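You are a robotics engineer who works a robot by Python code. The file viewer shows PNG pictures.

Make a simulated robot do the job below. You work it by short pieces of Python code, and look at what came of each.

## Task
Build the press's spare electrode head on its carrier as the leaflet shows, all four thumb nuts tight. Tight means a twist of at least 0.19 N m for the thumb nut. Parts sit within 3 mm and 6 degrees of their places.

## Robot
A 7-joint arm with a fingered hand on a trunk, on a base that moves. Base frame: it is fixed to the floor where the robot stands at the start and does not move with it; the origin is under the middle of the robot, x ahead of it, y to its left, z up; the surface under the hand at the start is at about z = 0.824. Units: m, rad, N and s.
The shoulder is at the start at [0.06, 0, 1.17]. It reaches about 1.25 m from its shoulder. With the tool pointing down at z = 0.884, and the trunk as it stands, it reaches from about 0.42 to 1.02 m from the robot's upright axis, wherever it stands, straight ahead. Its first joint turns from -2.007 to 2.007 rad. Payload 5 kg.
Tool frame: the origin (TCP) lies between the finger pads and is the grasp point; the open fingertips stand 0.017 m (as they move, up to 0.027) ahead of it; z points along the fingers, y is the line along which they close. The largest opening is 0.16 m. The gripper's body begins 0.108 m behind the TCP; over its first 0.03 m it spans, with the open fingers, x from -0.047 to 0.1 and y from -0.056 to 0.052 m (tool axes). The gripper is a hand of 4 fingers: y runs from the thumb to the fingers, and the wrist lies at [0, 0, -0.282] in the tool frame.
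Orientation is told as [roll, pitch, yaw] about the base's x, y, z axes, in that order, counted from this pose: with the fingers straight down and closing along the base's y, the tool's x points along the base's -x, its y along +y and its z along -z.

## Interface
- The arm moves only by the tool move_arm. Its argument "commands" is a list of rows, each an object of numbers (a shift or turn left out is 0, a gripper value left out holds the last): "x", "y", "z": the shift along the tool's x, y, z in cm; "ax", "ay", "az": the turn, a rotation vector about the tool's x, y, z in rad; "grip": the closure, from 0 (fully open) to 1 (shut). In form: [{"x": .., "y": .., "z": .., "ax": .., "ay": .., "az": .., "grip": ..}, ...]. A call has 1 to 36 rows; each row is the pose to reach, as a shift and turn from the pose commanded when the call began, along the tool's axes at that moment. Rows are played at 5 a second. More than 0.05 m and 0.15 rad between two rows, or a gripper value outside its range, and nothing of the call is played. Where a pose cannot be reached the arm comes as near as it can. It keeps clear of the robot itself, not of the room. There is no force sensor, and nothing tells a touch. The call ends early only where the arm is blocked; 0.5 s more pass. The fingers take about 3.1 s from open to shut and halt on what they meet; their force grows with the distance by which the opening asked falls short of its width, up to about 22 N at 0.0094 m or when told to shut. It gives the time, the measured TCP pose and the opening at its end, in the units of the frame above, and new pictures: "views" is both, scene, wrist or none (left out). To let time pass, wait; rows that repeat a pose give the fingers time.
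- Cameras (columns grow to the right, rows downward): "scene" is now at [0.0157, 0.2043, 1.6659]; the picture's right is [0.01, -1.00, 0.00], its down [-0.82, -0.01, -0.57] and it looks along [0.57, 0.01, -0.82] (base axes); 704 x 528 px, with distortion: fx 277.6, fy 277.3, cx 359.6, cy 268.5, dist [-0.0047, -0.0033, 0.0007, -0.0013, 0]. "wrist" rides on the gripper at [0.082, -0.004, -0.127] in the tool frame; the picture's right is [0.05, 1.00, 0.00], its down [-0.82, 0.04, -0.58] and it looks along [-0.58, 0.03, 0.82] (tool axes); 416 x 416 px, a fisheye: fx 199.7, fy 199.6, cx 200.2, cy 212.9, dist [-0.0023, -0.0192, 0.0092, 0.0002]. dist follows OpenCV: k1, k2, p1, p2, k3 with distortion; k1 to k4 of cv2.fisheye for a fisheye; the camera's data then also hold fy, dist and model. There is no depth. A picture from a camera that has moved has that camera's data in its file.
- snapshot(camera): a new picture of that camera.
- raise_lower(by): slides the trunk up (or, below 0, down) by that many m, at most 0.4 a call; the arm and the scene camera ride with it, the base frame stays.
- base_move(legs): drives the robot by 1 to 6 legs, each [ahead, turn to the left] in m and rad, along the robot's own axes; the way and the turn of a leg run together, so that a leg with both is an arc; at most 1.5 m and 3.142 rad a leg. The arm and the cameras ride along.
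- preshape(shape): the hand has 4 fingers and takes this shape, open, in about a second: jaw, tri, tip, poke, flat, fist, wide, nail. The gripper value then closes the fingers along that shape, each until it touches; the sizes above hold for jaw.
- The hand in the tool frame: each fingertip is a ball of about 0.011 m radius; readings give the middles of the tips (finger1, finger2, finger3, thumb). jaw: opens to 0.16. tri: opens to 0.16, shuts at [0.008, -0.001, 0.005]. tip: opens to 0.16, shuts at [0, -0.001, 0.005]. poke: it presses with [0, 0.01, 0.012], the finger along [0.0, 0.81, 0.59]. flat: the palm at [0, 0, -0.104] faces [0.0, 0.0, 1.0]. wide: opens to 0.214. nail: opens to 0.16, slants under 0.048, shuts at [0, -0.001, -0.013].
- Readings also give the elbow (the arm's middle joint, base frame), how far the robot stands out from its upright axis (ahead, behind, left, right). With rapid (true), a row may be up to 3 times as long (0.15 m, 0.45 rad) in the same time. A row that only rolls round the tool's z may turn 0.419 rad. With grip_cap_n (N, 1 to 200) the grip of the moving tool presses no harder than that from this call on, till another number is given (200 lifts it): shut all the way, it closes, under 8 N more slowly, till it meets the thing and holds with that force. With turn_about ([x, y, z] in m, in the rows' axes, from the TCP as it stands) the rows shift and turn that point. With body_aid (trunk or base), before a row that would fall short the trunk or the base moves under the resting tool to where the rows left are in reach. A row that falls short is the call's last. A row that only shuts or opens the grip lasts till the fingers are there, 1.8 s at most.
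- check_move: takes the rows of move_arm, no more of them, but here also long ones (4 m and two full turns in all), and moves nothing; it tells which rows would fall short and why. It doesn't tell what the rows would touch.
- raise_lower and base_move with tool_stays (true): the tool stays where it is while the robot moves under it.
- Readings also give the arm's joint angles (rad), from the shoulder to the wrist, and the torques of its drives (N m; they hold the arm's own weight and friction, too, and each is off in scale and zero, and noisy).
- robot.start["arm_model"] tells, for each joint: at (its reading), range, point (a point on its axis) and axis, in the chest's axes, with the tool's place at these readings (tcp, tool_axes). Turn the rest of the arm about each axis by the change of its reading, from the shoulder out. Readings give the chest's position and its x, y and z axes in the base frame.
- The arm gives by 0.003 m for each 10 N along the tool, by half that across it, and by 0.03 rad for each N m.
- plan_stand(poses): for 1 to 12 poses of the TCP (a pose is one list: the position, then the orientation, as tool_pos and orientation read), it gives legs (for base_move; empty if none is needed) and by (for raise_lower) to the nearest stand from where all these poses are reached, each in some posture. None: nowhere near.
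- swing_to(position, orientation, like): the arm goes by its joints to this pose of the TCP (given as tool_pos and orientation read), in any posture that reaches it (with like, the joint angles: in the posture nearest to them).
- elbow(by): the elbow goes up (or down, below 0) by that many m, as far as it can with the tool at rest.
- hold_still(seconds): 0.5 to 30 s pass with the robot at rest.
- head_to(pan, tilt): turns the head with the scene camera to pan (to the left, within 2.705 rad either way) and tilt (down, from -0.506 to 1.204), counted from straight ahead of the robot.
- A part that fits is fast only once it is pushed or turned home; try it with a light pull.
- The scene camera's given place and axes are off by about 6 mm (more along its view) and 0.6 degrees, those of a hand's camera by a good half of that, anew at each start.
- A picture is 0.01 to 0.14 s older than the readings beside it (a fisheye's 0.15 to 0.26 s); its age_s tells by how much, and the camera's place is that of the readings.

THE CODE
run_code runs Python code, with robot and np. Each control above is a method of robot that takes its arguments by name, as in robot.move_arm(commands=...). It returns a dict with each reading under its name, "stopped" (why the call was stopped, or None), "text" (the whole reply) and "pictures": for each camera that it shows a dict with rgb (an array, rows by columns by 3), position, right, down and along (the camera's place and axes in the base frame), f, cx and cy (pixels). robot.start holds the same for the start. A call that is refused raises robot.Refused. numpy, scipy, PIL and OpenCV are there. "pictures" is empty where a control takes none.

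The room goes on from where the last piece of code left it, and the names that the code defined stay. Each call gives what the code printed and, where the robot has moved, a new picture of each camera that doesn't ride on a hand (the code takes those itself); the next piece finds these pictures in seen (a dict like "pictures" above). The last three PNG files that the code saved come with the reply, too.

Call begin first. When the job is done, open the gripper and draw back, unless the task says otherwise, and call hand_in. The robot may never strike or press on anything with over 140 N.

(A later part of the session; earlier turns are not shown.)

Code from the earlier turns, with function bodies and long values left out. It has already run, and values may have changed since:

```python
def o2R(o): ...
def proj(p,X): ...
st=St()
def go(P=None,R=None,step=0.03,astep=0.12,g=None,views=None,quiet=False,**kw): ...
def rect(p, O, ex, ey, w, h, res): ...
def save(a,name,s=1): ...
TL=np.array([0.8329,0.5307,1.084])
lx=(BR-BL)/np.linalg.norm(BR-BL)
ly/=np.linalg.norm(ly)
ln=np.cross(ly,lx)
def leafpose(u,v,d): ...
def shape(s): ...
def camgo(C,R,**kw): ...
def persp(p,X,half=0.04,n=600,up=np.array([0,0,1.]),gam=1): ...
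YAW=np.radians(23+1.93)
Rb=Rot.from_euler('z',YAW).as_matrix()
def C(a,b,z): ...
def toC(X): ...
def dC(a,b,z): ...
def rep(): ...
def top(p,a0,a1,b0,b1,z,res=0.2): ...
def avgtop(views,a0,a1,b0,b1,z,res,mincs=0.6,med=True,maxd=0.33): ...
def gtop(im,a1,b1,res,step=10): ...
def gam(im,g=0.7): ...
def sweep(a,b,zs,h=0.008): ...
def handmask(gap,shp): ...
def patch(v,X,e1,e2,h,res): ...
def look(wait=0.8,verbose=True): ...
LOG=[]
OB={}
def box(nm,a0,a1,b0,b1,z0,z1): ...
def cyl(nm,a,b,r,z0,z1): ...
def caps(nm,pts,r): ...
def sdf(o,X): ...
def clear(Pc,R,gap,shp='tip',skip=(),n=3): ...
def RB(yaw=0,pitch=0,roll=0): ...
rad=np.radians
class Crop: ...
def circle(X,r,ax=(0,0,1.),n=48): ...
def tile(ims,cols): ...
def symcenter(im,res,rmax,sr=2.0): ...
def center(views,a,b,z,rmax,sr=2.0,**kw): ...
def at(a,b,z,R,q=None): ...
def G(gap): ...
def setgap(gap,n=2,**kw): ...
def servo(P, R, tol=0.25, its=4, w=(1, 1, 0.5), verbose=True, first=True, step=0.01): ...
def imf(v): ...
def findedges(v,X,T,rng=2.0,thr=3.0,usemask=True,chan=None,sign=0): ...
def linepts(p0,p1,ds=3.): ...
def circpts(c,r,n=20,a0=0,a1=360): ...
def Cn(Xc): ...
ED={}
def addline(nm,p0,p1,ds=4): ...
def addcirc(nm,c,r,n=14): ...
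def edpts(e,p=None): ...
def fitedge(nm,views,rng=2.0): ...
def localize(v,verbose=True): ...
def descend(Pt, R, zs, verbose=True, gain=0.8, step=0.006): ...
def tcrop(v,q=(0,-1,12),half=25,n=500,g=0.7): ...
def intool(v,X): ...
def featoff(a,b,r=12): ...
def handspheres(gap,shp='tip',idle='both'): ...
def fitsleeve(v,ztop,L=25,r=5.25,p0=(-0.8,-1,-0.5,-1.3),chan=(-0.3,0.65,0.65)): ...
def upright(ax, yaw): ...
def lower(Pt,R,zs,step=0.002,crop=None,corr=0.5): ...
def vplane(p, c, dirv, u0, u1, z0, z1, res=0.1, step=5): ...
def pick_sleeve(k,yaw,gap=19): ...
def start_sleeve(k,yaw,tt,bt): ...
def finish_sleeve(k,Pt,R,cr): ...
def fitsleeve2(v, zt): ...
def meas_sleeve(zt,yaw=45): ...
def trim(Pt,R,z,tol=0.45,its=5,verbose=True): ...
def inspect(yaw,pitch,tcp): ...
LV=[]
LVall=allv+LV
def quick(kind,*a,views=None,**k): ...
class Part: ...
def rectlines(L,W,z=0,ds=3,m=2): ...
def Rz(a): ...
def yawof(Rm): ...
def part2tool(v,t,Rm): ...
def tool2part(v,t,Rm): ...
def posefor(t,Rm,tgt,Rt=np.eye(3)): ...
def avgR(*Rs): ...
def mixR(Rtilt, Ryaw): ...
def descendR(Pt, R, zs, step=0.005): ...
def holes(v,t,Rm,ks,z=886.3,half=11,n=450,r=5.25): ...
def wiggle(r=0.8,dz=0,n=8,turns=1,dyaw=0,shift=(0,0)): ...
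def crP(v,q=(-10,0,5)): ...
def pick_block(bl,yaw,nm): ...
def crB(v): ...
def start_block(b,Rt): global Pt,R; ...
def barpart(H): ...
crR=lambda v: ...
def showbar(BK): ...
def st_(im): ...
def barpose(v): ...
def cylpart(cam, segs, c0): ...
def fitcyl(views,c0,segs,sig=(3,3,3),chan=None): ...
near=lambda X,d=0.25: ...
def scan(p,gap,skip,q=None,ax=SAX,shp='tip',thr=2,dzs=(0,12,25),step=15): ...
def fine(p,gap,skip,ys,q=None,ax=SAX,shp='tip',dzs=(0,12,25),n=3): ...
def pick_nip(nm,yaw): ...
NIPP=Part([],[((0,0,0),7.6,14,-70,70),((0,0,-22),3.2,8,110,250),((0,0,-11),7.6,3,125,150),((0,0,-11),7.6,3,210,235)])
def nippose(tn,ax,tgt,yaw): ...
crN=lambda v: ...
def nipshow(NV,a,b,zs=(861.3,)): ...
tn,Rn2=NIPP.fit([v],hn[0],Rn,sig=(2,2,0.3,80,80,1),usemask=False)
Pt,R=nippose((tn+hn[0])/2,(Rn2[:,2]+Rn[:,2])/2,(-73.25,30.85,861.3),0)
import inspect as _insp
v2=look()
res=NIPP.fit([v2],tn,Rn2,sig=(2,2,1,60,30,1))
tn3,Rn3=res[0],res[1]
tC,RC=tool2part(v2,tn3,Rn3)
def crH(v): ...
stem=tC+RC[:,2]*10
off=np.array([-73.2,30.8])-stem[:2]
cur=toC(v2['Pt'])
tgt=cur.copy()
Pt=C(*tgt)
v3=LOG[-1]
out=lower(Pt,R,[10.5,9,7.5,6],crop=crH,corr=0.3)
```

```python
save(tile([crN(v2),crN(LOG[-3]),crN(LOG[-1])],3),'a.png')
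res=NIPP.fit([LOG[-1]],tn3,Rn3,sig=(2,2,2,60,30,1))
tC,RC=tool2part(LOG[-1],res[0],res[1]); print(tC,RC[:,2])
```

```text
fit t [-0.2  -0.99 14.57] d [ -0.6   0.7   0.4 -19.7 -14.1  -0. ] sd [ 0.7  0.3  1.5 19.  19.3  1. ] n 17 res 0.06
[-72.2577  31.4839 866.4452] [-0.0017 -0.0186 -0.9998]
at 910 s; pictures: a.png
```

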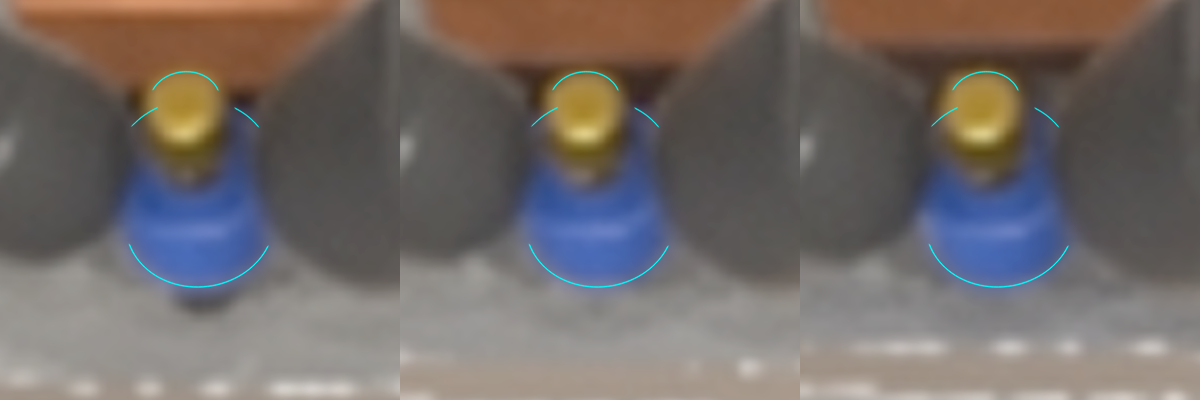

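```python
setgap(22,3)
ED['hL']['on']=False; featoff(-70,32)
va=look()
go(st.P+np.array([0,0,0.03]),R,step=0.01)
vb=look()
save(nipshow([va,vb],-73.2,30.8),'a.png')
save(nipshow([va,vb],-73.2,-31.2),'b.png')
print(ED['hR'])
```

```text
gap 0.0224 [[0.0296, 0.125, -0.0136], [0.0007, 0.0222, 0.0063], [-0.0304, 0.1199, -0.011], [-0.0005, -0.0228, 0.0043]]
loc n=1/193 TCP [-72.64  31.51 881.09] sd [0.1  0.12 0.17] -cmd [ 1.14 -1.33 -0.69] rot-cmd [ 0.6 -3.6 -1. ]
t 913.4 C [-76.2  32.3 911.2] yaw -0.002 err mm [-2.4 -0.5 -0.6] mrad [-2. -2. -2.] gap 0.0225
loc n=2/206 TCP [-73.93  32.12 911.27] sd [0.11 0.14 0.2 ] -cmd [-0.15 -0.72 -0.51] rot-cmd [-0.3 -0.4 -0.6]
{'kind': 'c', 'p': array([-73.0179, -31.0347, 861.6904,   4.1202]), 'n': 14, 'on': False, 'sd': np.float64(0.16225158854621946)}
at 914 s; pictures: scene, a.png, b.png
```

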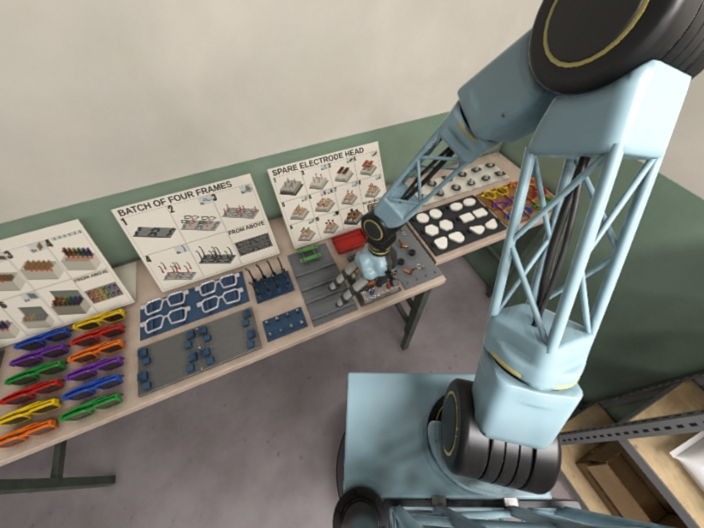

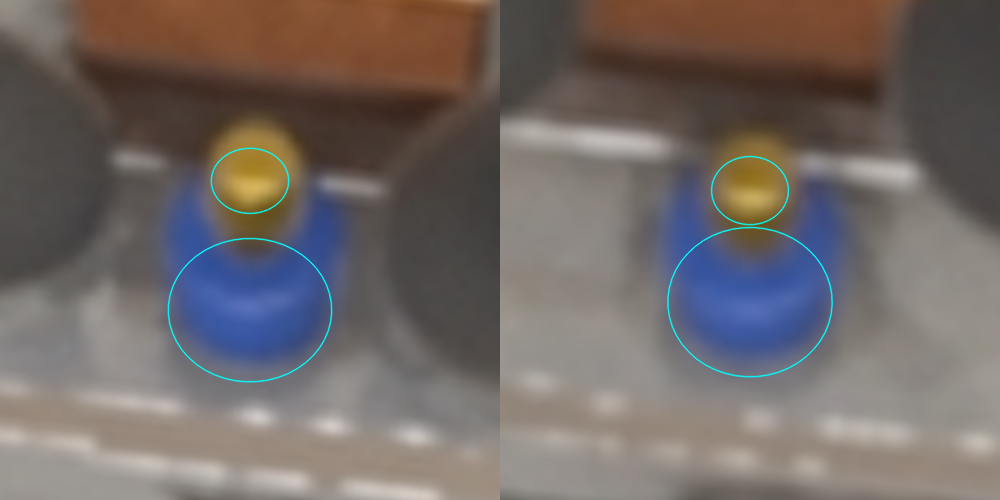

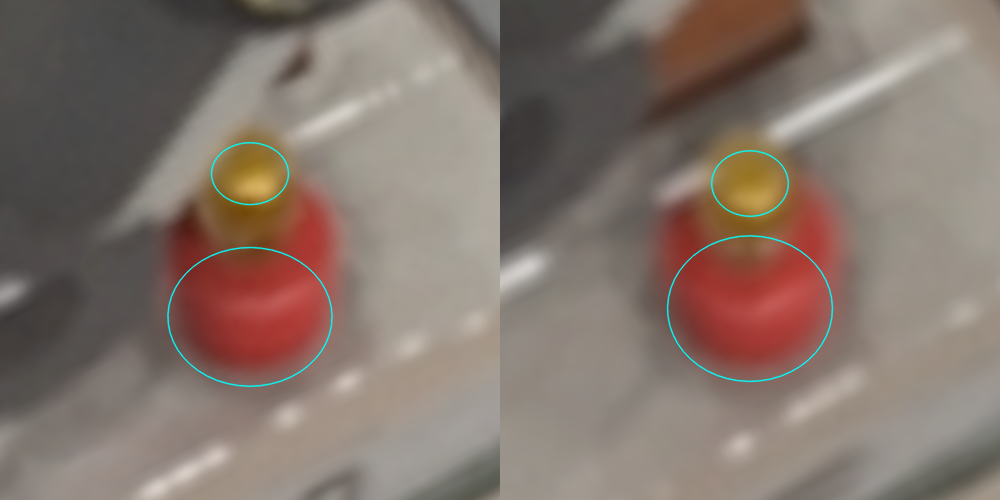

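```python
cyl('blue',-73.2,30.8,7.8,861,876); cyl('bluet',-73.2,30.8,3.5,876,887)
print(OB['red'],OB['redt'])
print(vb['tips'])
def tipC(v,i): 
    return toC(v['Pt']+v['Rt']@(np.array(v['tips'][i])/(1000 if np.abs(np.array(v['tips'])).max()>1 else 1)))
print([tipC(vb,i) for i in range(4)])
R0=RB(0)
q=np.array(vb['tips'][3]); q=q*1000 if np.abs(q).max()<1 else q
Pp=at(-73.2,30.8,884+13,R0,q)
print(toC(Pp), clear(toC(Pp),R0,22,'tip',skip=('blue','bluet')))
print(clear(toC(Pp)-np.array([0,0,6]),R0,22,'tip',skip=('blue','bluet')))
```

```text
('cyl', array([-73.1, -31. ]), 7.7, 861, 872.5) ('cyl', array([-73.1, -31. ]), 3.7, 861, 883.5)
[[ 0.0297  0.1252 -0.015 ]
 [ 0.0007  0.0222  0.0063]
 [-0.0299  0.1246 -0.0147]
 [-0.0005 -0.0228  0.0043]]
[array([-103.722 ,  156.1688,  933.7684]), array([-74.5709,  54.6664, 906.3608]), array([-44.1218, 155.5365, 933.9505]), array([-73.4033,   9.6281, 905.5703])]
[-73.7  53.6 901.3] [(14.3, 'blockL', 'th'), (24.7, 'carrier', 'f0'), (26.4, 'plateL', 'th')]
[(11.6, 'blockL', 'th'), (18.8, 'carrier', 'th'), (21.6, 'plateL', 'th')]
at 914 s; pictures: none, as the robot has not moved
```

```python
def presstip(a,b,zs,i,Rp,above=22,crop=None):
    v=LOG[-1]
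    q=np.array(v['tips'][i])*1000
    Pp=at(a,b,zs[0],Rp,q)
    go(Pp+np.array([0,0,above/1000]),Rp,step=0.015,quiet=True)
    v=look(verbose=False)
    e=tipC(v,i)-np.array([a,b,zs[0]+above])
    print('approach err',e.round(2))
    corr=-e; corr[2]=0
    out=[]
    for z in zs:
        go(at(a+corr[0],b+corr[1],z,Rp,q),Rp,step=0.004,quiet=True)
        v=look(0.6,verbose=False); t=tipC(v,i)
        tq=np.round(st.r['joint torques'],1) if 'joint torques' in st.r else None
        print(' cmd %.1f ball'%z,t.round(2),'TCP dz %.2f'%(toC(v['Pt'])[2]-toC(st.P)[2]),'tip',(np.array(v['tips'][i])*1000).round(1),tq[[1,3,5]] if tq is not None else '')
        out.append(v)
        if z==zs[0]:
            e=t-np.array([a,b,z]); corr[:2]-=0.6*e[:2]
        if toC(v['Pt'])[2]-toC(st.P)[2]>4: print('stop'); break
    return out
go(st.P+np.array([0,0,0.012]),R0,step=0.01,quiet=True)
PB=presstip(-73.2,30.8,[902,900,898.5,897,895.5,894],3,R0)
save(nipshow([PB[0],PB[-1]],-73.2,30.8),'a.png')
```

```text
approach err [ 0.36 -0.9  -0.14]
 cmd 902.0 ball [-72.57  29.92 902.04] TCP dz 0.00 tip [ -0.5 -22.8   4.3] [-25.5  -8.4  -0.4]
 cmd 900.0 ball [-73.11  30.36 900.22] TCP dz 0.22 tip [ -0.5 -22.8   4.3] [-25.5  -7.6  -0.4]
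 cmd 898.5 ball [-72.61  31.47 898.34] TCP dz -0.20 tip [ -0.5 -22.8   4.3] [-25.7  -8.   -0.3]
 cmd 897.0 ball [-72.39  31.58 897.02] TCP dz -0.02 tip [ -0.5 -22.8   4.3] [-26.   -8.6  -0.4]
 cmd 895.5 ball [-72.45  31.58 895.77] TCP dz 0.24 tip [ -0.5 -22.8   4.3] [-25.6  -7.3  -0.3]
 cmd 894.0 ball [-72.73  30.6  893.76] TCP dz -0.27 tip [ -0.5 -22.8   4.3] [-26.   -7.4  -0.4]
at 924 s; pictures: scene, a.png
```

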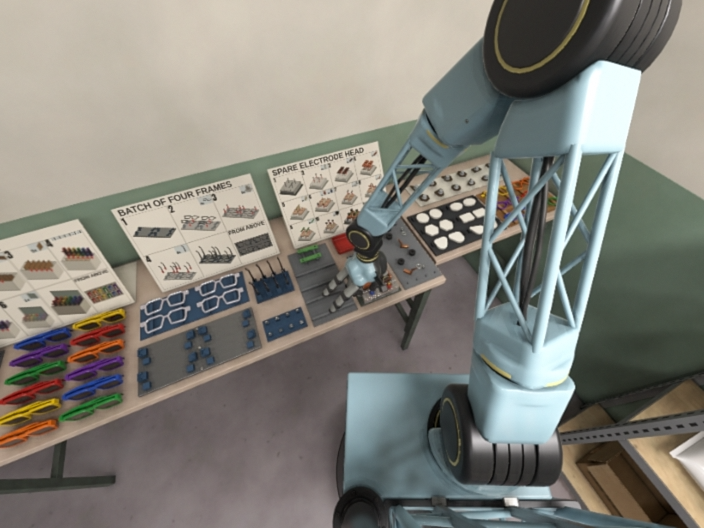

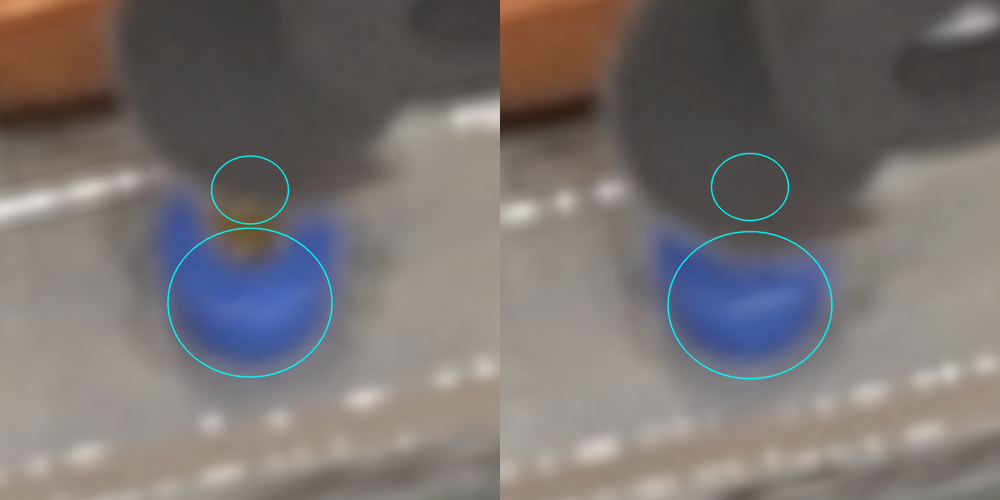

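```python
def pressmore(dzs,i,lim=3.0):
    out=[]
    for d in dzs:
        go(st.P-np.array([0,0,d/1000]),st.R,step=0.004,quiet=True)
        v=look(0.6,verbose=False); t=tipC(v,i)
        dz=toC(v['Pt'])[2]-toC(st.P)[2]
        print(' TCP cmd %.1f ball'%toC(st.P)[2],t.round(2),'TCP dz %.2f'%dz,'tip',(np.array(v['tips'][i])*1000).round(1),np.round(st.r['joint torques'],1)[[1,3,5]])
        out.append(v)
        if dz>lim: print('stop'); break
    return out
PB+=pressmore([1.5,1.5,1.5,1.5,1.5,1.5],3,lim=2.5)
save(nipshow([PB[0],PB[-1]],-73.2,30.8),'a.png')
```

```text
TCP cmd 896.8 ball [-73.2   30.33 894.14] TCP dz 1.56 tip [ -0.5 -22.8   4.3] [-23.8  -7.   -0.7]
 TCP cmd 895.3 ball [-74.2   29.12 894.22] TCP dz 2.75 tip [  0.6 -24.3   4. ] [-22.5  -6.9  -0.8]
stop
at 927 s; pictures: scene, a.png
```

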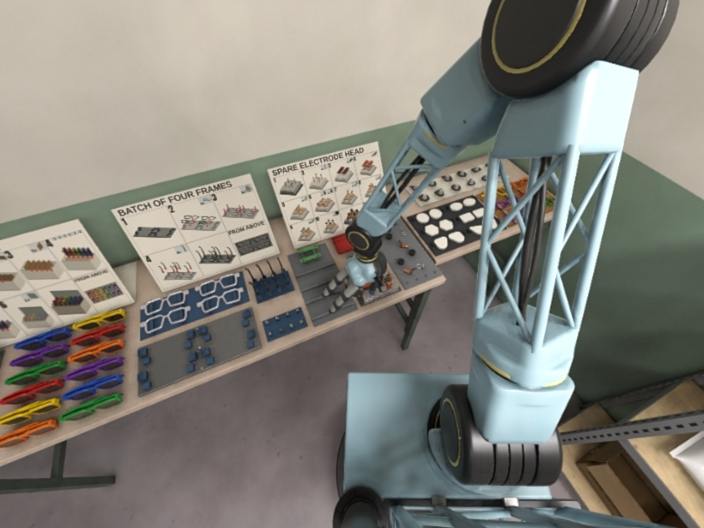

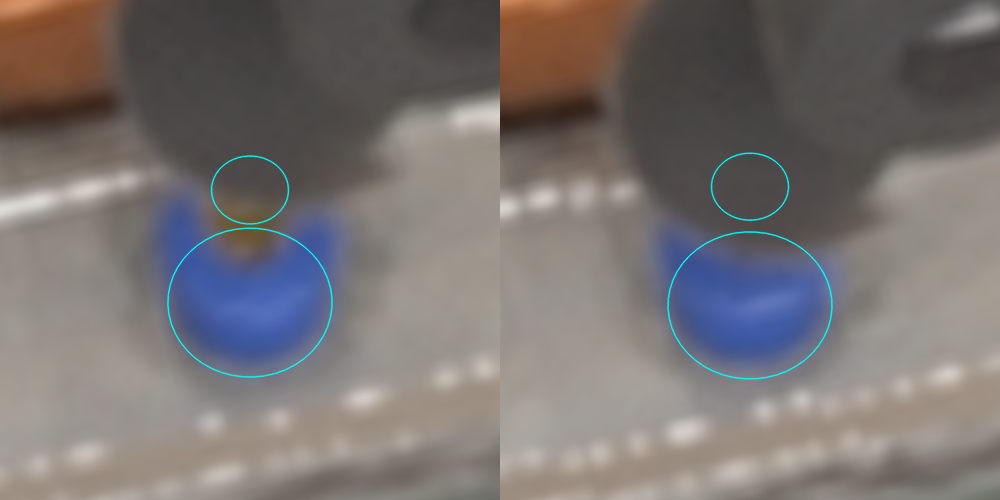

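```python
go(st.P+np.array([0,0,0.008]),R0,step=0.004,quiet=True)
go(st.P+np.array([0,0,0.035]),R0,step=0.015,quiet=True)
v=look()
q=np.array(v['tips'][1])*1000
Pp=at(-73.1,-31,890,R0,q)
print(toC(Pp), clear(toC(Pp),R0,22,'tip',skip=('red','redt'),n=5))
print(toC(st.P))
```

```text
loc n=3/226 TCP [-73.5   54.13 938.52] sd [0.12 0.14 0.23] -cmd [ 0.94 -0.9   0.22] rot-cmd [-1.2 -0.1 -0.3]
[-72.4 -53.2 896.3] [(-3.5, 'blockL', 'j-30'), (-1.4, 'studFL', 'j-30'), (-0.9, 'slFL', 'j-30'), (10.6, 'blockR', 'f0'), (14.3, 'plateL', 'j-30')]
[-74.4425  55.0286 938.3   ]
at 929 s; pictures: scene
```

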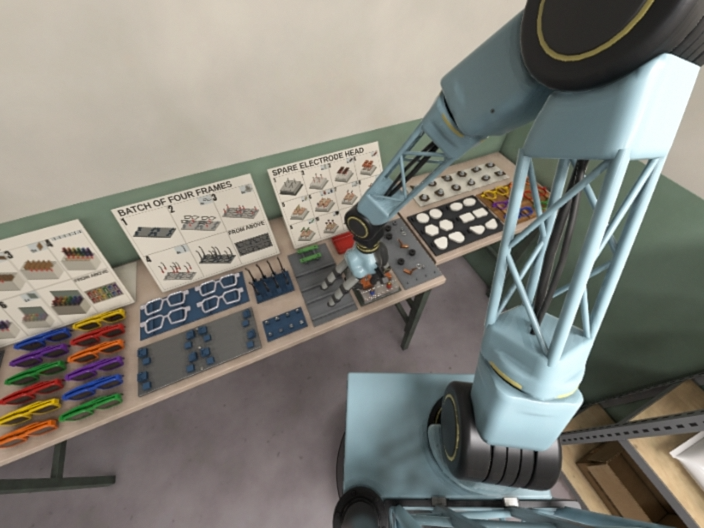

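```python
setgap(10,3)
v=look()
q=np.array(v['tips'][3])*1000
Pp=at(-73.1,-31,891,R0,q)
cl=clear(toC(Pp),R0,10,'tip',skip=('red','redt'),n=5); print(toC(Pp), cl)
if cl[0][0]>4:
    go(at(-73.1,-31,934,R0,q),R0,step=0.02,quiet=True)
    PR=presstip(-73.1,-31,[899,897,895.5,894,892.5,891.2],3,R0,above=15)
    save(nipshow([PR[0],PR[-1]],-73.1,-31),'a.png')
```

```text
gap 0.0094 [[0.0297, 0.1252, -0.015], [-0.0001, 0.015, 0.0051], [-0.031, 0.124, -0.0148], [0.0004, -0.0175, 0.0036]]
loc n=3/222 TCP [-73.52  54.22 938.5 ] sd [0.12 0.15 0.23] -cmd [ 0.92 -0.81  0.2 ] rot-cmd [-1.3 -0.  -0.6]
[-72.7 -13.5 894.6] [(7.6, 'bluet', 'f0'), (10.4, 'blockR', 'th'), (12.3, 'blockL', 'f0'), (12.7, 'blue', 'f0'), (16.6, 'carrier', 'f0')]
approach err [ 1.26 -0.63 -0.93]
 cmd 899.0 ball [-73.6  -31.69 898.87] TCP dz -0.14 tip [  0.4 -17.5   3.6] [-26.8  -8.6  -0.4]
 cmd 897.0 ball [-72.9  -30.78 896.74] TCP dz -0.27 tip [  0.4 -17.5   3.6] [-25.8  -8.3  -0.4]
 cmd 895.5 ball [-72.85 -30.77 895.39] TCP dz -0.13 tip [  0.4 -17.5   3.6] [-25.9  -7.7  -0.4]
 cmd 894.0 ball [-72.83 -31.25 894.56] TCP dz 0.51 tip [  0.4 -17.5   3.6] [-25.2  -6.6  -0.3]
 cmd 892.5 ball [-72.74 -31.46 894.43] TCP dz 1.80 tip [  0.4 -17.5   3.6] [-22.6  -4.9  -0.3]
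 cmd 891.2 ball [-72.74 -31.58 894.32] TCP dz 2.97 tip [  0.4 -17.5   3.6] [-21.5  -4.   -0.3]
at 942 s; pictures: scene, a.png
```

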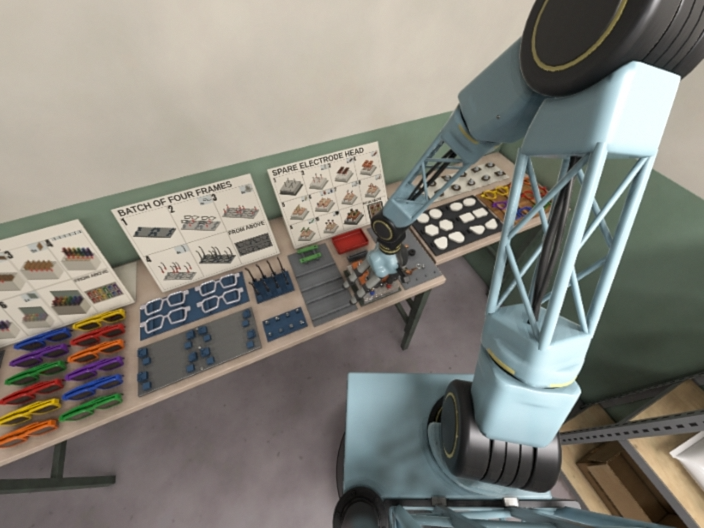

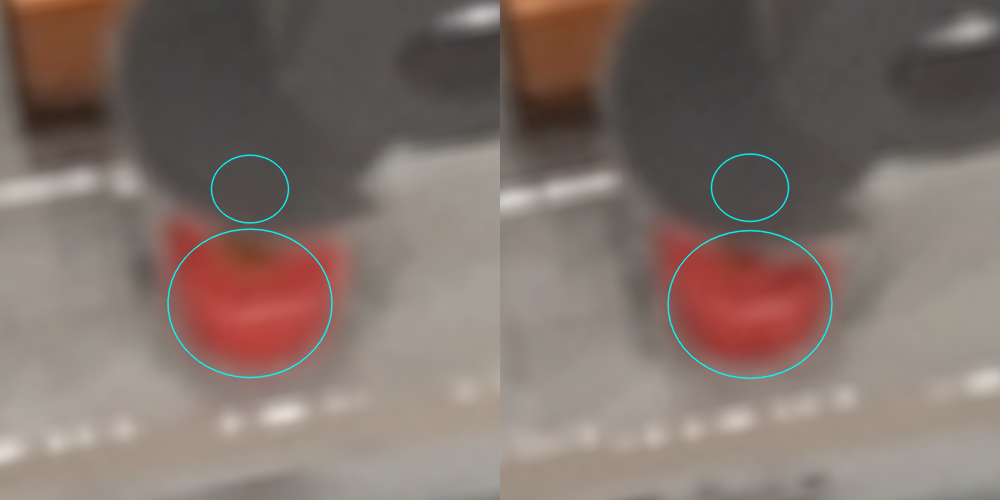

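```python
go(st.P+np.array([0,0,0.008]),R0,step=0.004,quiet=True)
go(st.P+np.array([0,0,0.05]),R0,step=0.015,quiet=True)
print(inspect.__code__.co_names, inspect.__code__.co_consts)
def camC(tcp,Rr): return toC(C(*tcp)+Rr@np.array([0.082,-0.004,-0.127]))
for y in (-90,-60,-45):
  for p in (-40,-30,30,40):
    Rr=RB(rad(y),rad(p))
    print(y,p,camC((-73,40,930),Rr).round(0), clear(np.array([-73,40,930]),Rr,10,'tip',n=2))
```

```text
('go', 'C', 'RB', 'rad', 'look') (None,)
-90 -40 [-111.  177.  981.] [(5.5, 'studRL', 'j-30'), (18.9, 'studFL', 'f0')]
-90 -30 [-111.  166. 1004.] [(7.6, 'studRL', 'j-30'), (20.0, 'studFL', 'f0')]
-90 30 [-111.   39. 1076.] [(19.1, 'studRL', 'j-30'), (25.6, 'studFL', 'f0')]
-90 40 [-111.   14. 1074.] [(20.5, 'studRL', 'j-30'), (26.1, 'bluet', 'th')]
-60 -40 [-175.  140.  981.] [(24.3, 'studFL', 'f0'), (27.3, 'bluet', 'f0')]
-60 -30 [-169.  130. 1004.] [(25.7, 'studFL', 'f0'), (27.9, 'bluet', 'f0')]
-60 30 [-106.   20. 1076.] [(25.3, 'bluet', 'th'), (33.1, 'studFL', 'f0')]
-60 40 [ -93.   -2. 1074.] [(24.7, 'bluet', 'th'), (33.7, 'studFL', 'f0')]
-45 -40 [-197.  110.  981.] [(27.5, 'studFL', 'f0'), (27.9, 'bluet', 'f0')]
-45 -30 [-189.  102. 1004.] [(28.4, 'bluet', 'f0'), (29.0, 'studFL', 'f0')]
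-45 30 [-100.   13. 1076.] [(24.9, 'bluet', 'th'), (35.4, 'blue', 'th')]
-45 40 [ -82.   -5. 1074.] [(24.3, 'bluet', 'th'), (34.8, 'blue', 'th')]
at 944 s; pictures: scene
```

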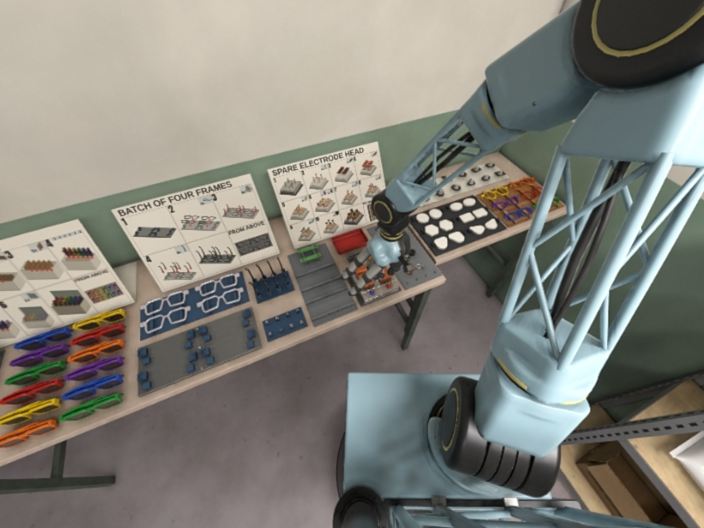

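```python
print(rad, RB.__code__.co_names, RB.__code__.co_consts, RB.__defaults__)
print(Rb.T@RB(0)); print(Rb.T@RB(rad(-90))); print(Rb.T@RB(rad(-90),rad(-40)))
v=LOG[-1]
print(toC(v['position']),toC(v['Pt']), v['Rt'].T@(np.array(v['position'])-v['Pt']))
print(Rb, Rb@Rb.T)
```

```text
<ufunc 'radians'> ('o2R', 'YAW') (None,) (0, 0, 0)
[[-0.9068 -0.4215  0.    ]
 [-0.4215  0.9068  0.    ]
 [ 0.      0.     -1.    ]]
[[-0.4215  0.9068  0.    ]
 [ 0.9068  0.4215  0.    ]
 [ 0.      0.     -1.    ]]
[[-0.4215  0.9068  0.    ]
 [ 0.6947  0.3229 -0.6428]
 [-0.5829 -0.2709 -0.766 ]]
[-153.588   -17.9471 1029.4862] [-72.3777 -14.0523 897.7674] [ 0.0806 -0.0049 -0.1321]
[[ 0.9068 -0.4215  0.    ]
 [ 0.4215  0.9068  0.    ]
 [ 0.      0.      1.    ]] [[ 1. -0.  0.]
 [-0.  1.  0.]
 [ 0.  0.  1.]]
at 944 s; pictures: none, as the robot has not moved
```

```python
print(YAW, np.degrees(YAW)); print(RB(0)); print(R0); print(st.R); print(LOG[-1]['Rt']); print(st.r['orientation'], st.r['tool_pos'])
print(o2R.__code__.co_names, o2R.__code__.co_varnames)
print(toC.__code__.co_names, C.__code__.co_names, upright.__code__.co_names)
```

```text
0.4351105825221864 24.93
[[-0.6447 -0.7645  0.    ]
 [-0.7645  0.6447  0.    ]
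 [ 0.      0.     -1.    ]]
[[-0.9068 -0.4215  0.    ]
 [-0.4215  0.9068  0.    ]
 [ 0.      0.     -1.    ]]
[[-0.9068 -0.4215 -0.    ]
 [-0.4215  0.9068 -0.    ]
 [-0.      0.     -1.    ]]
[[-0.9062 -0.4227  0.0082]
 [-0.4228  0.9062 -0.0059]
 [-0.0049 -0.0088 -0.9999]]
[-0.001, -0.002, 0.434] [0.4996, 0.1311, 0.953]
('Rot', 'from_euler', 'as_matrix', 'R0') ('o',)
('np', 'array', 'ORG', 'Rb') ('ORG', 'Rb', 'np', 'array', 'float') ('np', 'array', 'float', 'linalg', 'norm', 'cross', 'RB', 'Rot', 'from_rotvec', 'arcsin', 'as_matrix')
at 944 s; pictures: none, as the robot has not moved
```

```python
R0=np.diag([-1.,1.,-1.])
print(RB(0)-st.R)
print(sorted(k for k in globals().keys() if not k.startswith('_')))
for y in (-90,-75,-60):
  for p in (-50,-40):
    Rr=RB(rad(y),rad(p))
    print(y,p,camC((-73,60,925),Rr).round(0), clear(np.array([-73,60,925]),Rr,10,'tip',n=2))
```

```text
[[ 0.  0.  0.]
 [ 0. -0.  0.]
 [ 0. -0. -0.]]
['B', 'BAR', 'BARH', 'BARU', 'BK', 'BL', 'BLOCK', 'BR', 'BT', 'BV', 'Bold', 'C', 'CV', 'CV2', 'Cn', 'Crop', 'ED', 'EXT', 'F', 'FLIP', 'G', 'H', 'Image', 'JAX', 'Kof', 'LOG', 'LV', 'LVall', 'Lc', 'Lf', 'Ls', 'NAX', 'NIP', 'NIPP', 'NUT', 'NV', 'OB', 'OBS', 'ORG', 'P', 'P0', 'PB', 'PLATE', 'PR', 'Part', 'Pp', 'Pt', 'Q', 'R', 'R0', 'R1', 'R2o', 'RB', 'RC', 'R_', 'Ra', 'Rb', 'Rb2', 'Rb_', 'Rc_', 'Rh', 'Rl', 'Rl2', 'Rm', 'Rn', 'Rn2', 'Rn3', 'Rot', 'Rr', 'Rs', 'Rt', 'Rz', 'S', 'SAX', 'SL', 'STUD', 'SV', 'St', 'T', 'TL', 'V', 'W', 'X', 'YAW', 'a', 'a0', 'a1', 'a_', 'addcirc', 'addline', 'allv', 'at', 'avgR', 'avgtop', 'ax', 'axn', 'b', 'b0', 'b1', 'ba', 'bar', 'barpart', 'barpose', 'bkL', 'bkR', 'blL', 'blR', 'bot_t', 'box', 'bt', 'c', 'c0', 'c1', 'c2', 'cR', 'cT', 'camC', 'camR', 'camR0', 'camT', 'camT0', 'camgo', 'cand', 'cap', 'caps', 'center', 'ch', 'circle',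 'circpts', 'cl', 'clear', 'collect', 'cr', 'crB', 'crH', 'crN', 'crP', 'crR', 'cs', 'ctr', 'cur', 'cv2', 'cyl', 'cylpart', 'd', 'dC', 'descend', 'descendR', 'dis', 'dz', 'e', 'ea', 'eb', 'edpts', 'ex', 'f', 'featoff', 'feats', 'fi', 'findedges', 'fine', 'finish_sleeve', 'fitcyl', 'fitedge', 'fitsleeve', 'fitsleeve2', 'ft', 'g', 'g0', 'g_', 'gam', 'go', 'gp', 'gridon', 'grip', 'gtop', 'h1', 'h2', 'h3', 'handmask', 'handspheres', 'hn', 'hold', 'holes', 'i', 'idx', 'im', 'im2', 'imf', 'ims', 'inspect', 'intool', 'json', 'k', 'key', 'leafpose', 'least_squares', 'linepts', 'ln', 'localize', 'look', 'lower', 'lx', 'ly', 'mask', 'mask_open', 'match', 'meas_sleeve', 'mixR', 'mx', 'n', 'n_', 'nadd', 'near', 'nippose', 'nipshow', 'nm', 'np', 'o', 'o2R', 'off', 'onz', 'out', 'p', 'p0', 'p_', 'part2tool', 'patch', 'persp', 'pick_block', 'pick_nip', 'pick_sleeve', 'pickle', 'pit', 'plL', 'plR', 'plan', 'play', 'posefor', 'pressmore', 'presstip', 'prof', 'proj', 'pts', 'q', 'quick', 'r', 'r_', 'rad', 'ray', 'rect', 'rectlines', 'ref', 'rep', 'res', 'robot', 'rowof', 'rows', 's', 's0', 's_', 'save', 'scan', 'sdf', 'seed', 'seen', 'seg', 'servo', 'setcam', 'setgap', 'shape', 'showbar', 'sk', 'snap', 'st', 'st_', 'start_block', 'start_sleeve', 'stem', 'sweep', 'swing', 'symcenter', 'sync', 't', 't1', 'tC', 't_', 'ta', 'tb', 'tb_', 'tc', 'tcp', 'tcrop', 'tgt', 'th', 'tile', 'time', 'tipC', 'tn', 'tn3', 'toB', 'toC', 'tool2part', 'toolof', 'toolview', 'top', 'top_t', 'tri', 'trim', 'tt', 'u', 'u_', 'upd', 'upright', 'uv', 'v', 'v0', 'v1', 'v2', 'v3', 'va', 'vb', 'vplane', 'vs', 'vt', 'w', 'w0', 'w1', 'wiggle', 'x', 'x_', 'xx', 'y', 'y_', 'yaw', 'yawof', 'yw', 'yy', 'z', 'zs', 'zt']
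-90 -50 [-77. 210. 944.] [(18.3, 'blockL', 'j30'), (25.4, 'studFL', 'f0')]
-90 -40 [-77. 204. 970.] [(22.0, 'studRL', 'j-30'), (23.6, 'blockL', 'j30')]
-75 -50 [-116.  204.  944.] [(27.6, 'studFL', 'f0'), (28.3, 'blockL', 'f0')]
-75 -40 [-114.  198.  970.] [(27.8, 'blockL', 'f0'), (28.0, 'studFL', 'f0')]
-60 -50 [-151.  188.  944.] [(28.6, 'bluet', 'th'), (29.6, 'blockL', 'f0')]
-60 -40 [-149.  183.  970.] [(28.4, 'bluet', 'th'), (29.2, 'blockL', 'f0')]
at 944 s; pictures: none, as the robot has not moved
```

```python
import types
def usedglobals():
    names=set()
    def rec(co):
        names.update(co.co_names)
        for k in co.co_consts:
            if isinstance(k,types.CodeType): rec(k)
    for k,f_ in list(globals().items()):
        if isinstance(f_,types.FunctionType) and f_.__globals__ is globals(): rec(f_.__code__)
        elif isinstance(f_,type):
            for m in f_.__dict__.values():
                if isinstance(m,types.FunctionType) and m.__globals__ is globals(): rec(m.__code__)
    return sorted(n for n in names if n in globals() and not callable(globals()[n]) and not isinstance(globals()[n],types.ModuleType))
print(usedglobals())
go(C(-73,40,975),RB(rad(-45)),quiet=True)
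go(C(-73,60,960),RB(rad(-85),rad(-30)),quiet=True)
vs1=inspect(-85,-50,(-73,62,925))
save(vs1['rgb'],'b.png',2)
save(tile([nipshow([vs1],-73.2,30.8),nipshow([vs1],-73.1,-31)],2),'a.png')
```

```text
['BARH', 'BARU', 'BLOCK', 'ED', 'EXT', 'FLIP', 'JAX', 'LOG', 'LVall', 'NAX', 'NIP', 'NIPP', 'OB', 'ORG', 'P', 'PLATE', 'Pt', 'Q', 'R', 'R0', 'Rb', 'Rh', 'Rl2', 'Rm', 'Rn2', 'SAX', 'SL', 'STUD', 'TL', 'V', 'X', 'YAW', '_BASEKEYS', 'allv', 'cR', 'cT', 'camT', 'camT0', 'd', 'ea', 'eb', 'feats', 'g', 'im', 'ln', 'lx', 'ly', 'mask', 'mask_open', 'n', 'r', 'r_', 'robot', 'seed', 'st', 'th', 'tn', 'v', 'x', 'xx', 'yy']
t 950.2 C [-73.   62.8 924.8] yaw -1.484 err mm [-0.   0.8 -0.2] mrad [-4. -1. -1.] gap 0.0095
loc n=9/187 TCP [-71.39  62.19 925.29] sd [0.13 0.14 0.21] -cmd [1.61 0.19 0.29] rot-cmd [ 0.7 -2.1 -1.8]
at 951 s; pictures: scene, b.png, a.png
```

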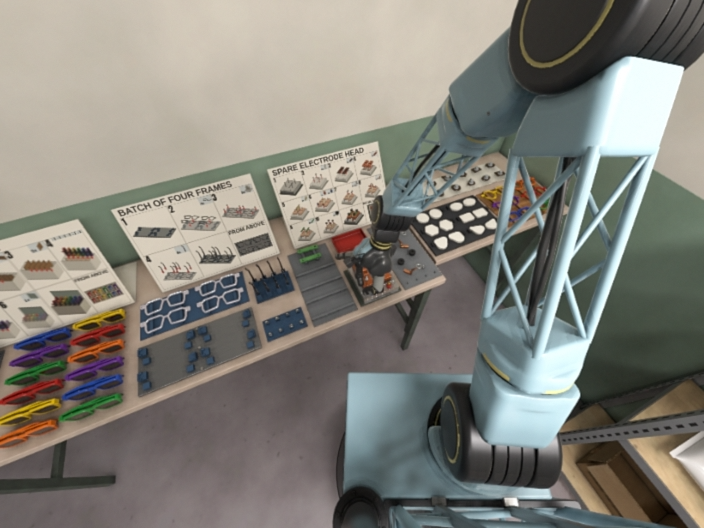

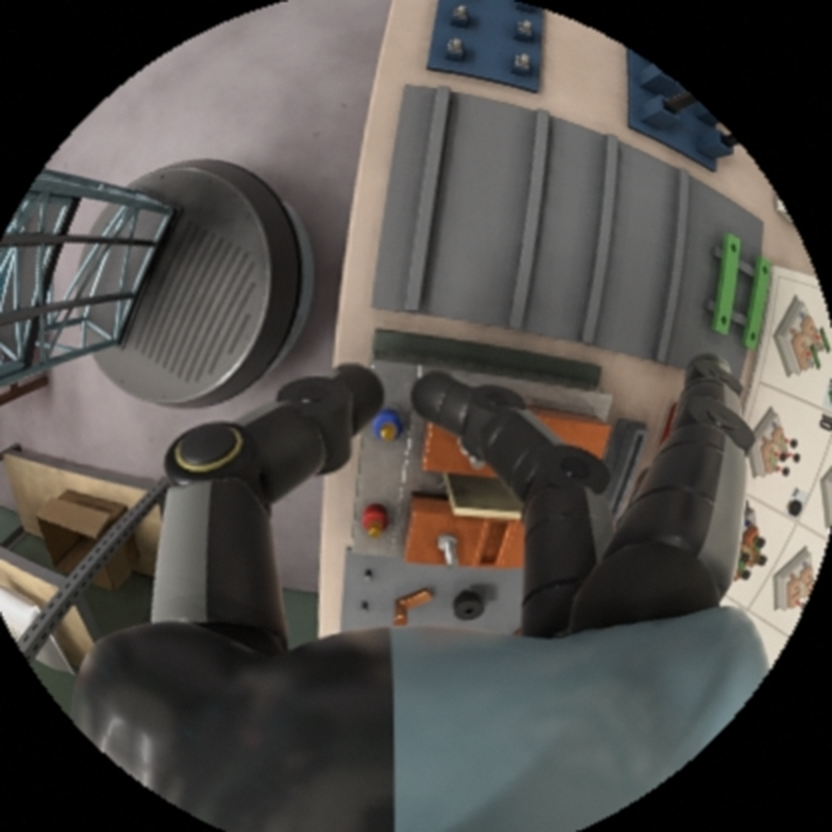

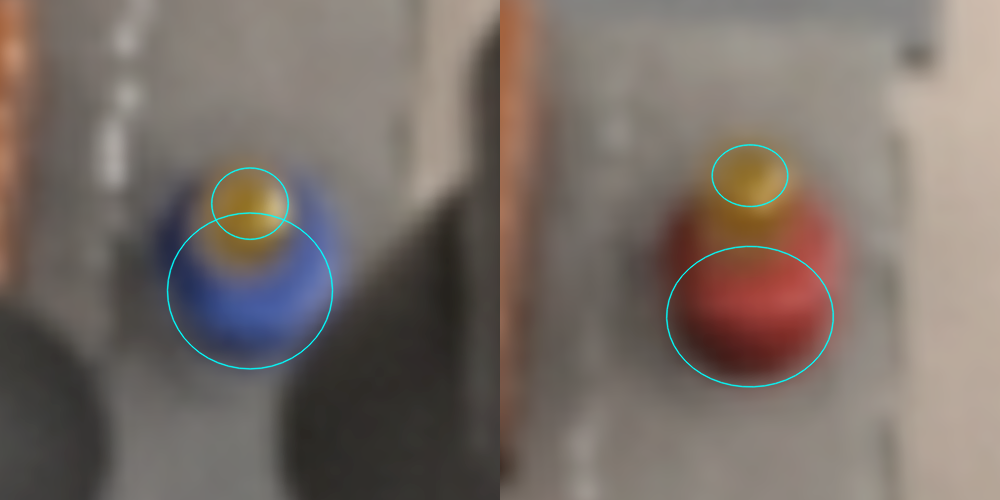

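```python
print(toC(vs1['position']))
go(C(-73,62,945),RB(rad(-85),rad(-20)),quiet=True)
go(C(-73,62,925),RB(rad(-85),rad(-50)))
vs2=look()
print(toC(vs2['position']))
save(vs2['rgb'],'b.png',2)
save(tile([nipshow([vs2],-73.2,30.8),nipshow([vs2],-73.1,-31)],2),'a.png')
```

```text
[ -80.3044  104.5907 1073.8919]
t 954.3 C [-72.4  61.1 925.5] yaw -1.489 err mm [ 0.6 -0.9  0.5] mrad [-2. -3. -3.] gap 0.0095
loc n=8/129 TCP [-71.21  60.9  924.36] sd [0.09 0.27 0.21] -cmd [ 1.79 -1.1  -0.64] rot-cmd [-2.8 -3.6 -3.8]
[-88.9737 212.9845 947.0438]
at 955 s; pictures: scene, b.png, a.png
```

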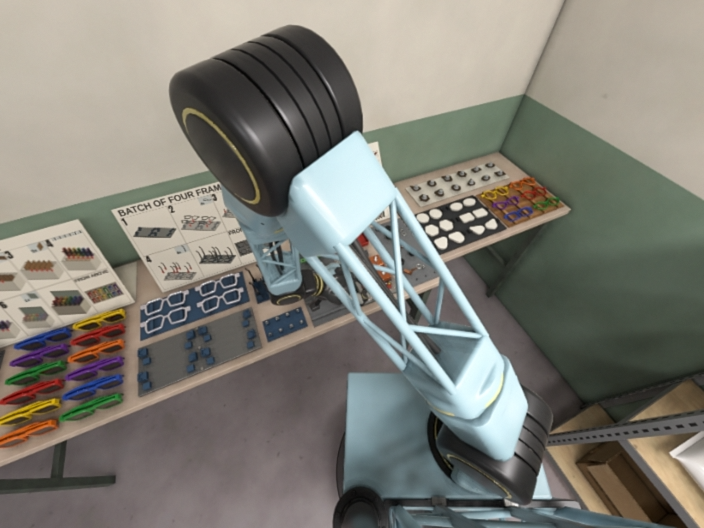

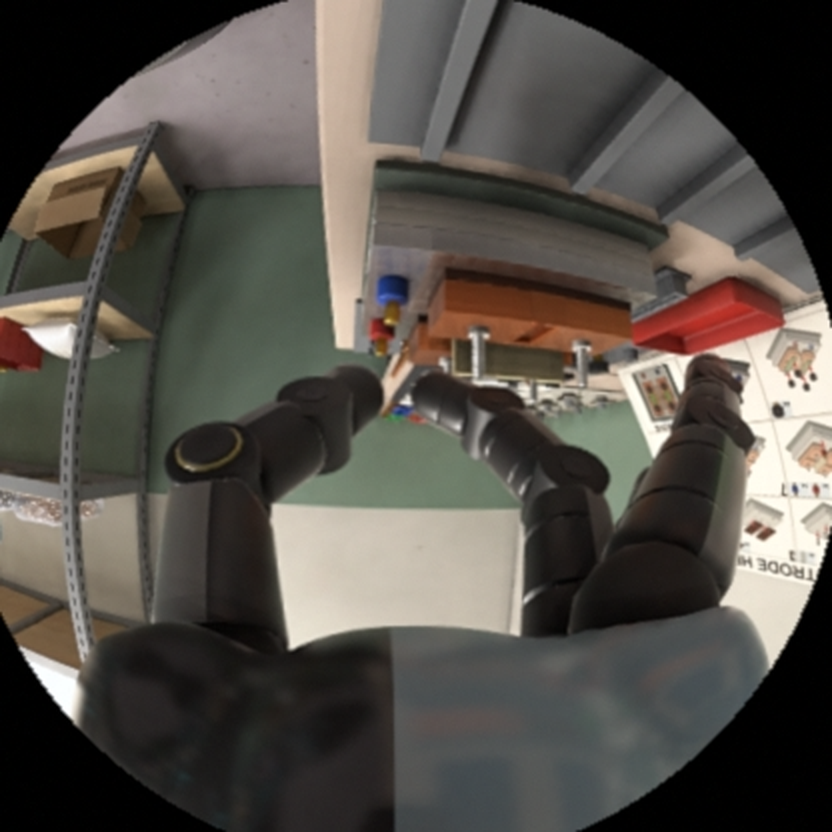

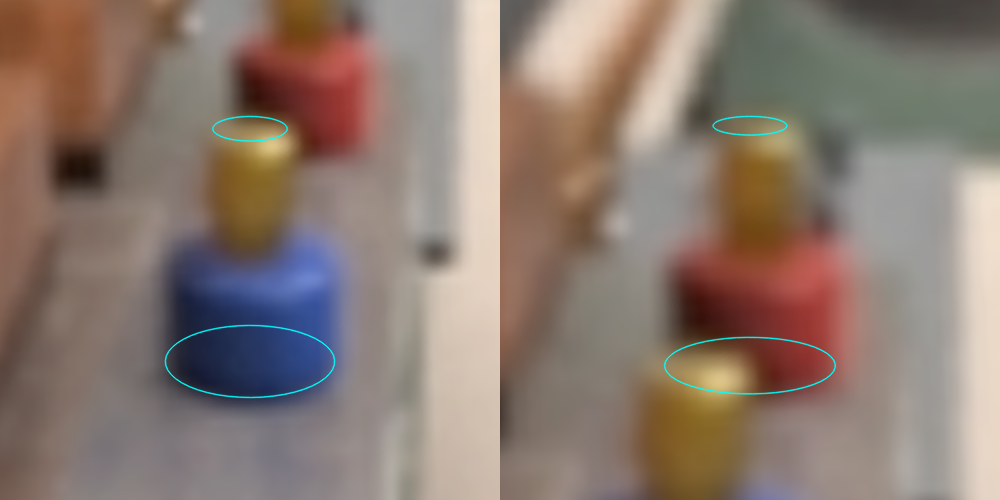

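```python
go(C(-73,62,975),RB(rad(-85),rad(-25)),quiet=True)
go(C(-50,20,990),RB(rad(-45),0),quiet=True)
go(C(0,-120,980),RB(rad(0),0),quiet=True)
print(np.round(st.r['joint angles'],2) if 'joint angles' in st.r else st.r.keys())
vm=look()
save(vm['rgb'],'b.png',2)
print(type(LV),len(LV),type(LVall),len(LVall))
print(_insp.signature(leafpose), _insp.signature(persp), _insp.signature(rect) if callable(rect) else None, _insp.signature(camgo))
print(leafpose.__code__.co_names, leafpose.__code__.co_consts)
print(OB['leaflet'])
import os; print(sorted(os.listdir('.')))
```

```text
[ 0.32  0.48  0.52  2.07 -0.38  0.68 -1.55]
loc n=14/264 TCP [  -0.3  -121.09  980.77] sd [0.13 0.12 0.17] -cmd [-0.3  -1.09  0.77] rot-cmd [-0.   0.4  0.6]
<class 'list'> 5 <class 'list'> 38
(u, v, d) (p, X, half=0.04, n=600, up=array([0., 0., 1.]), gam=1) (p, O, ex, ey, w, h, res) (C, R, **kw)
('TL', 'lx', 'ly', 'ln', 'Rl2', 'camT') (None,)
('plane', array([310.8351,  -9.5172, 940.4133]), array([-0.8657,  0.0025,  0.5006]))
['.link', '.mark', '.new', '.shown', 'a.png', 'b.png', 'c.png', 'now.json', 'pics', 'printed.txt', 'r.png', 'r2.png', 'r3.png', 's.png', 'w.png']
at 961 s; pictures: scene, b.png
```

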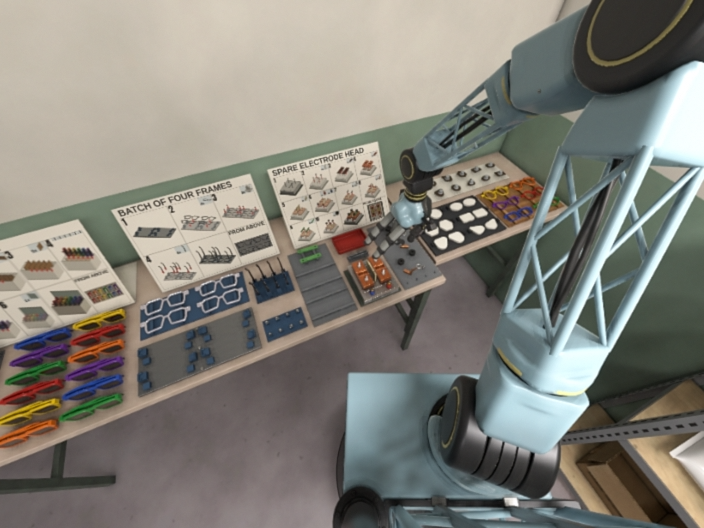

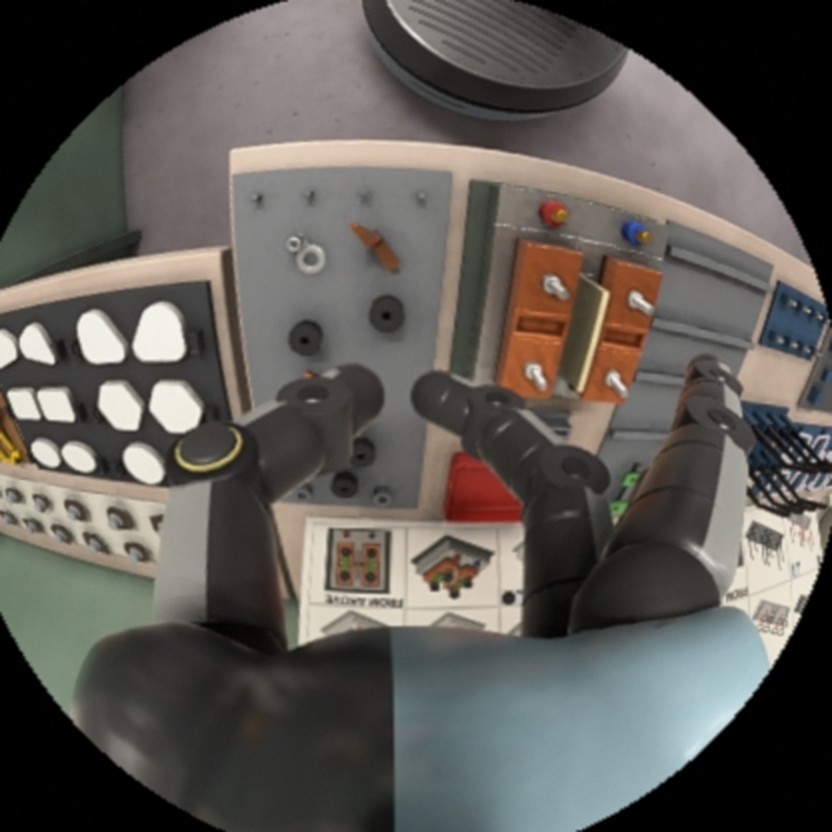

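```python
print(TL,lx,ly,ln)
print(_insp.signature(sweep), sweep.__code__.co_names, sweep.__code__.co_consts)
def leafimg(u0,u1,v0,v1,res=0.00012,k=4):
    ctrp=TL+lx*(u0+u1)/2+ly*(v0+v1)/2
    sc=[]
    for p_ in LVall:
        d_=ctrp-np.array(p_['position']); dist=np.linalg.norm(d_)
        uv_=proj(p_,ctrp[None])[0]
        ok=(20<uv_[0]<396) and (30<uv_[1]<170)
        sc.append(dist/abs(d_@ln/dist)**0.5+(0 if ok else 10))
    o_=np.argsort(sc)[:k]
    print([ (int(i_),round(sc[i_],3)) for i_ in o_])
    return [rect(LVall[i_],TL+lx*u0+ly*v0,lx,ly,u1-u0,v1-v0,res) for i_ in o_]
im_=rect(LVall[0],TL,lx,ly,0.5,0.36,0.0005)
save(im_,'a.png')
```

```text
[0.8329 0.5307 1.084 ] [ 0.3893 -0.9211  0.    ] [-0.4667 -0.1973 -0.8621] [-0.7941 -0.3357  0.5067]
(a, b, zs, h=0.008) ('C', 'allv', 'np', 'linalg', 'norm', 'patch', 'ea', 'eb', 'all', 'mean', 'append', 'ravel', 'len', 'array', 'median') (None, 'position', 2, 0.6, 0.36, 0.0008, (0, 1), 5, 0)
at 961 s; pictures: a.png
```

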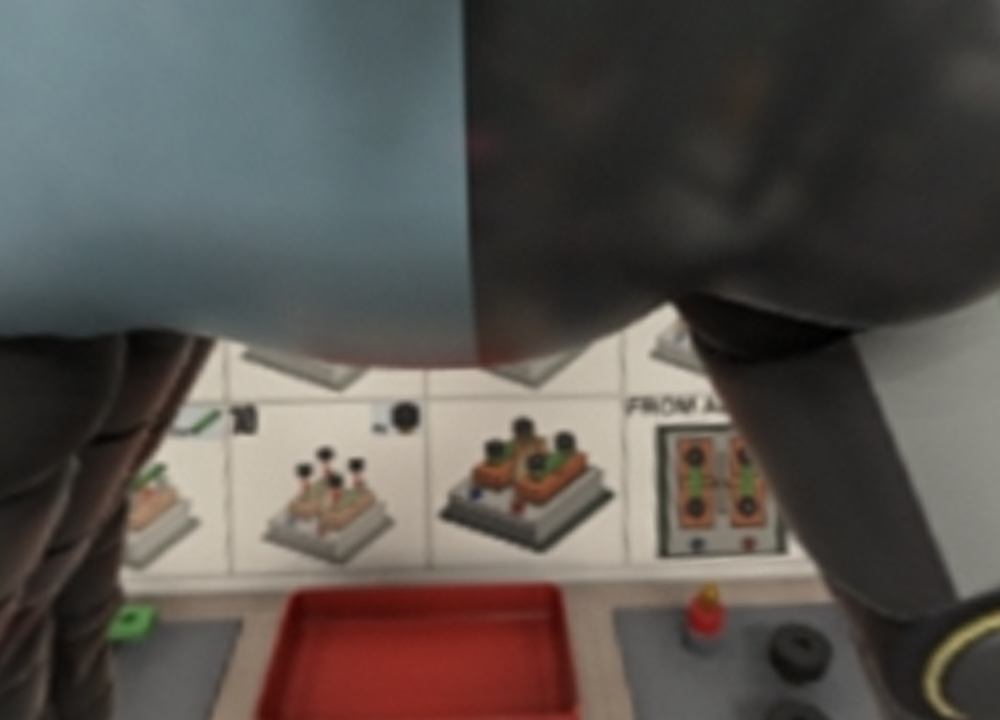

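```python
def best(u0,u1,v0,v1,res=0.00018):
    ims_=leafimg(u0,u1,v0,v1,res,k=2)
    return ims_
p7=best(0.213,0.313,0.112,0.2); p8=best(0.312,0.412,0.112,0.2); pa=best(0.312,0.412,0.197,0.285); pf=best(0.213,0.313,0.197,0.285); p9=best(0.014,0.114,0.197,0.285); p10=best(0.114,0.214,0.197,0.285)
save(tile([p7[0],p8[0],p7[1],p8[1]],2),'a.png')
save(tile([pa[0],pf[0],p9[0],p10[0]],2),'b.png')
```

```text
[(13, np.float64(0.277)), (6, np.float64(10.261))]
[(20, np.float64(10.268)), (6, np.float64(10.27))]
[(25, np.float64(0.236)), (8, np.float64(0.31))]
[(25, np.float64(0.296)), (8, np.float64(0.3))]
[(37, np.float64(0.363)), (10, np.float64(0.366))]
[(10, np.float64(0.311)), (13, np.float64(0.316))]
at 961 s; pictures: a.png, b.png
```

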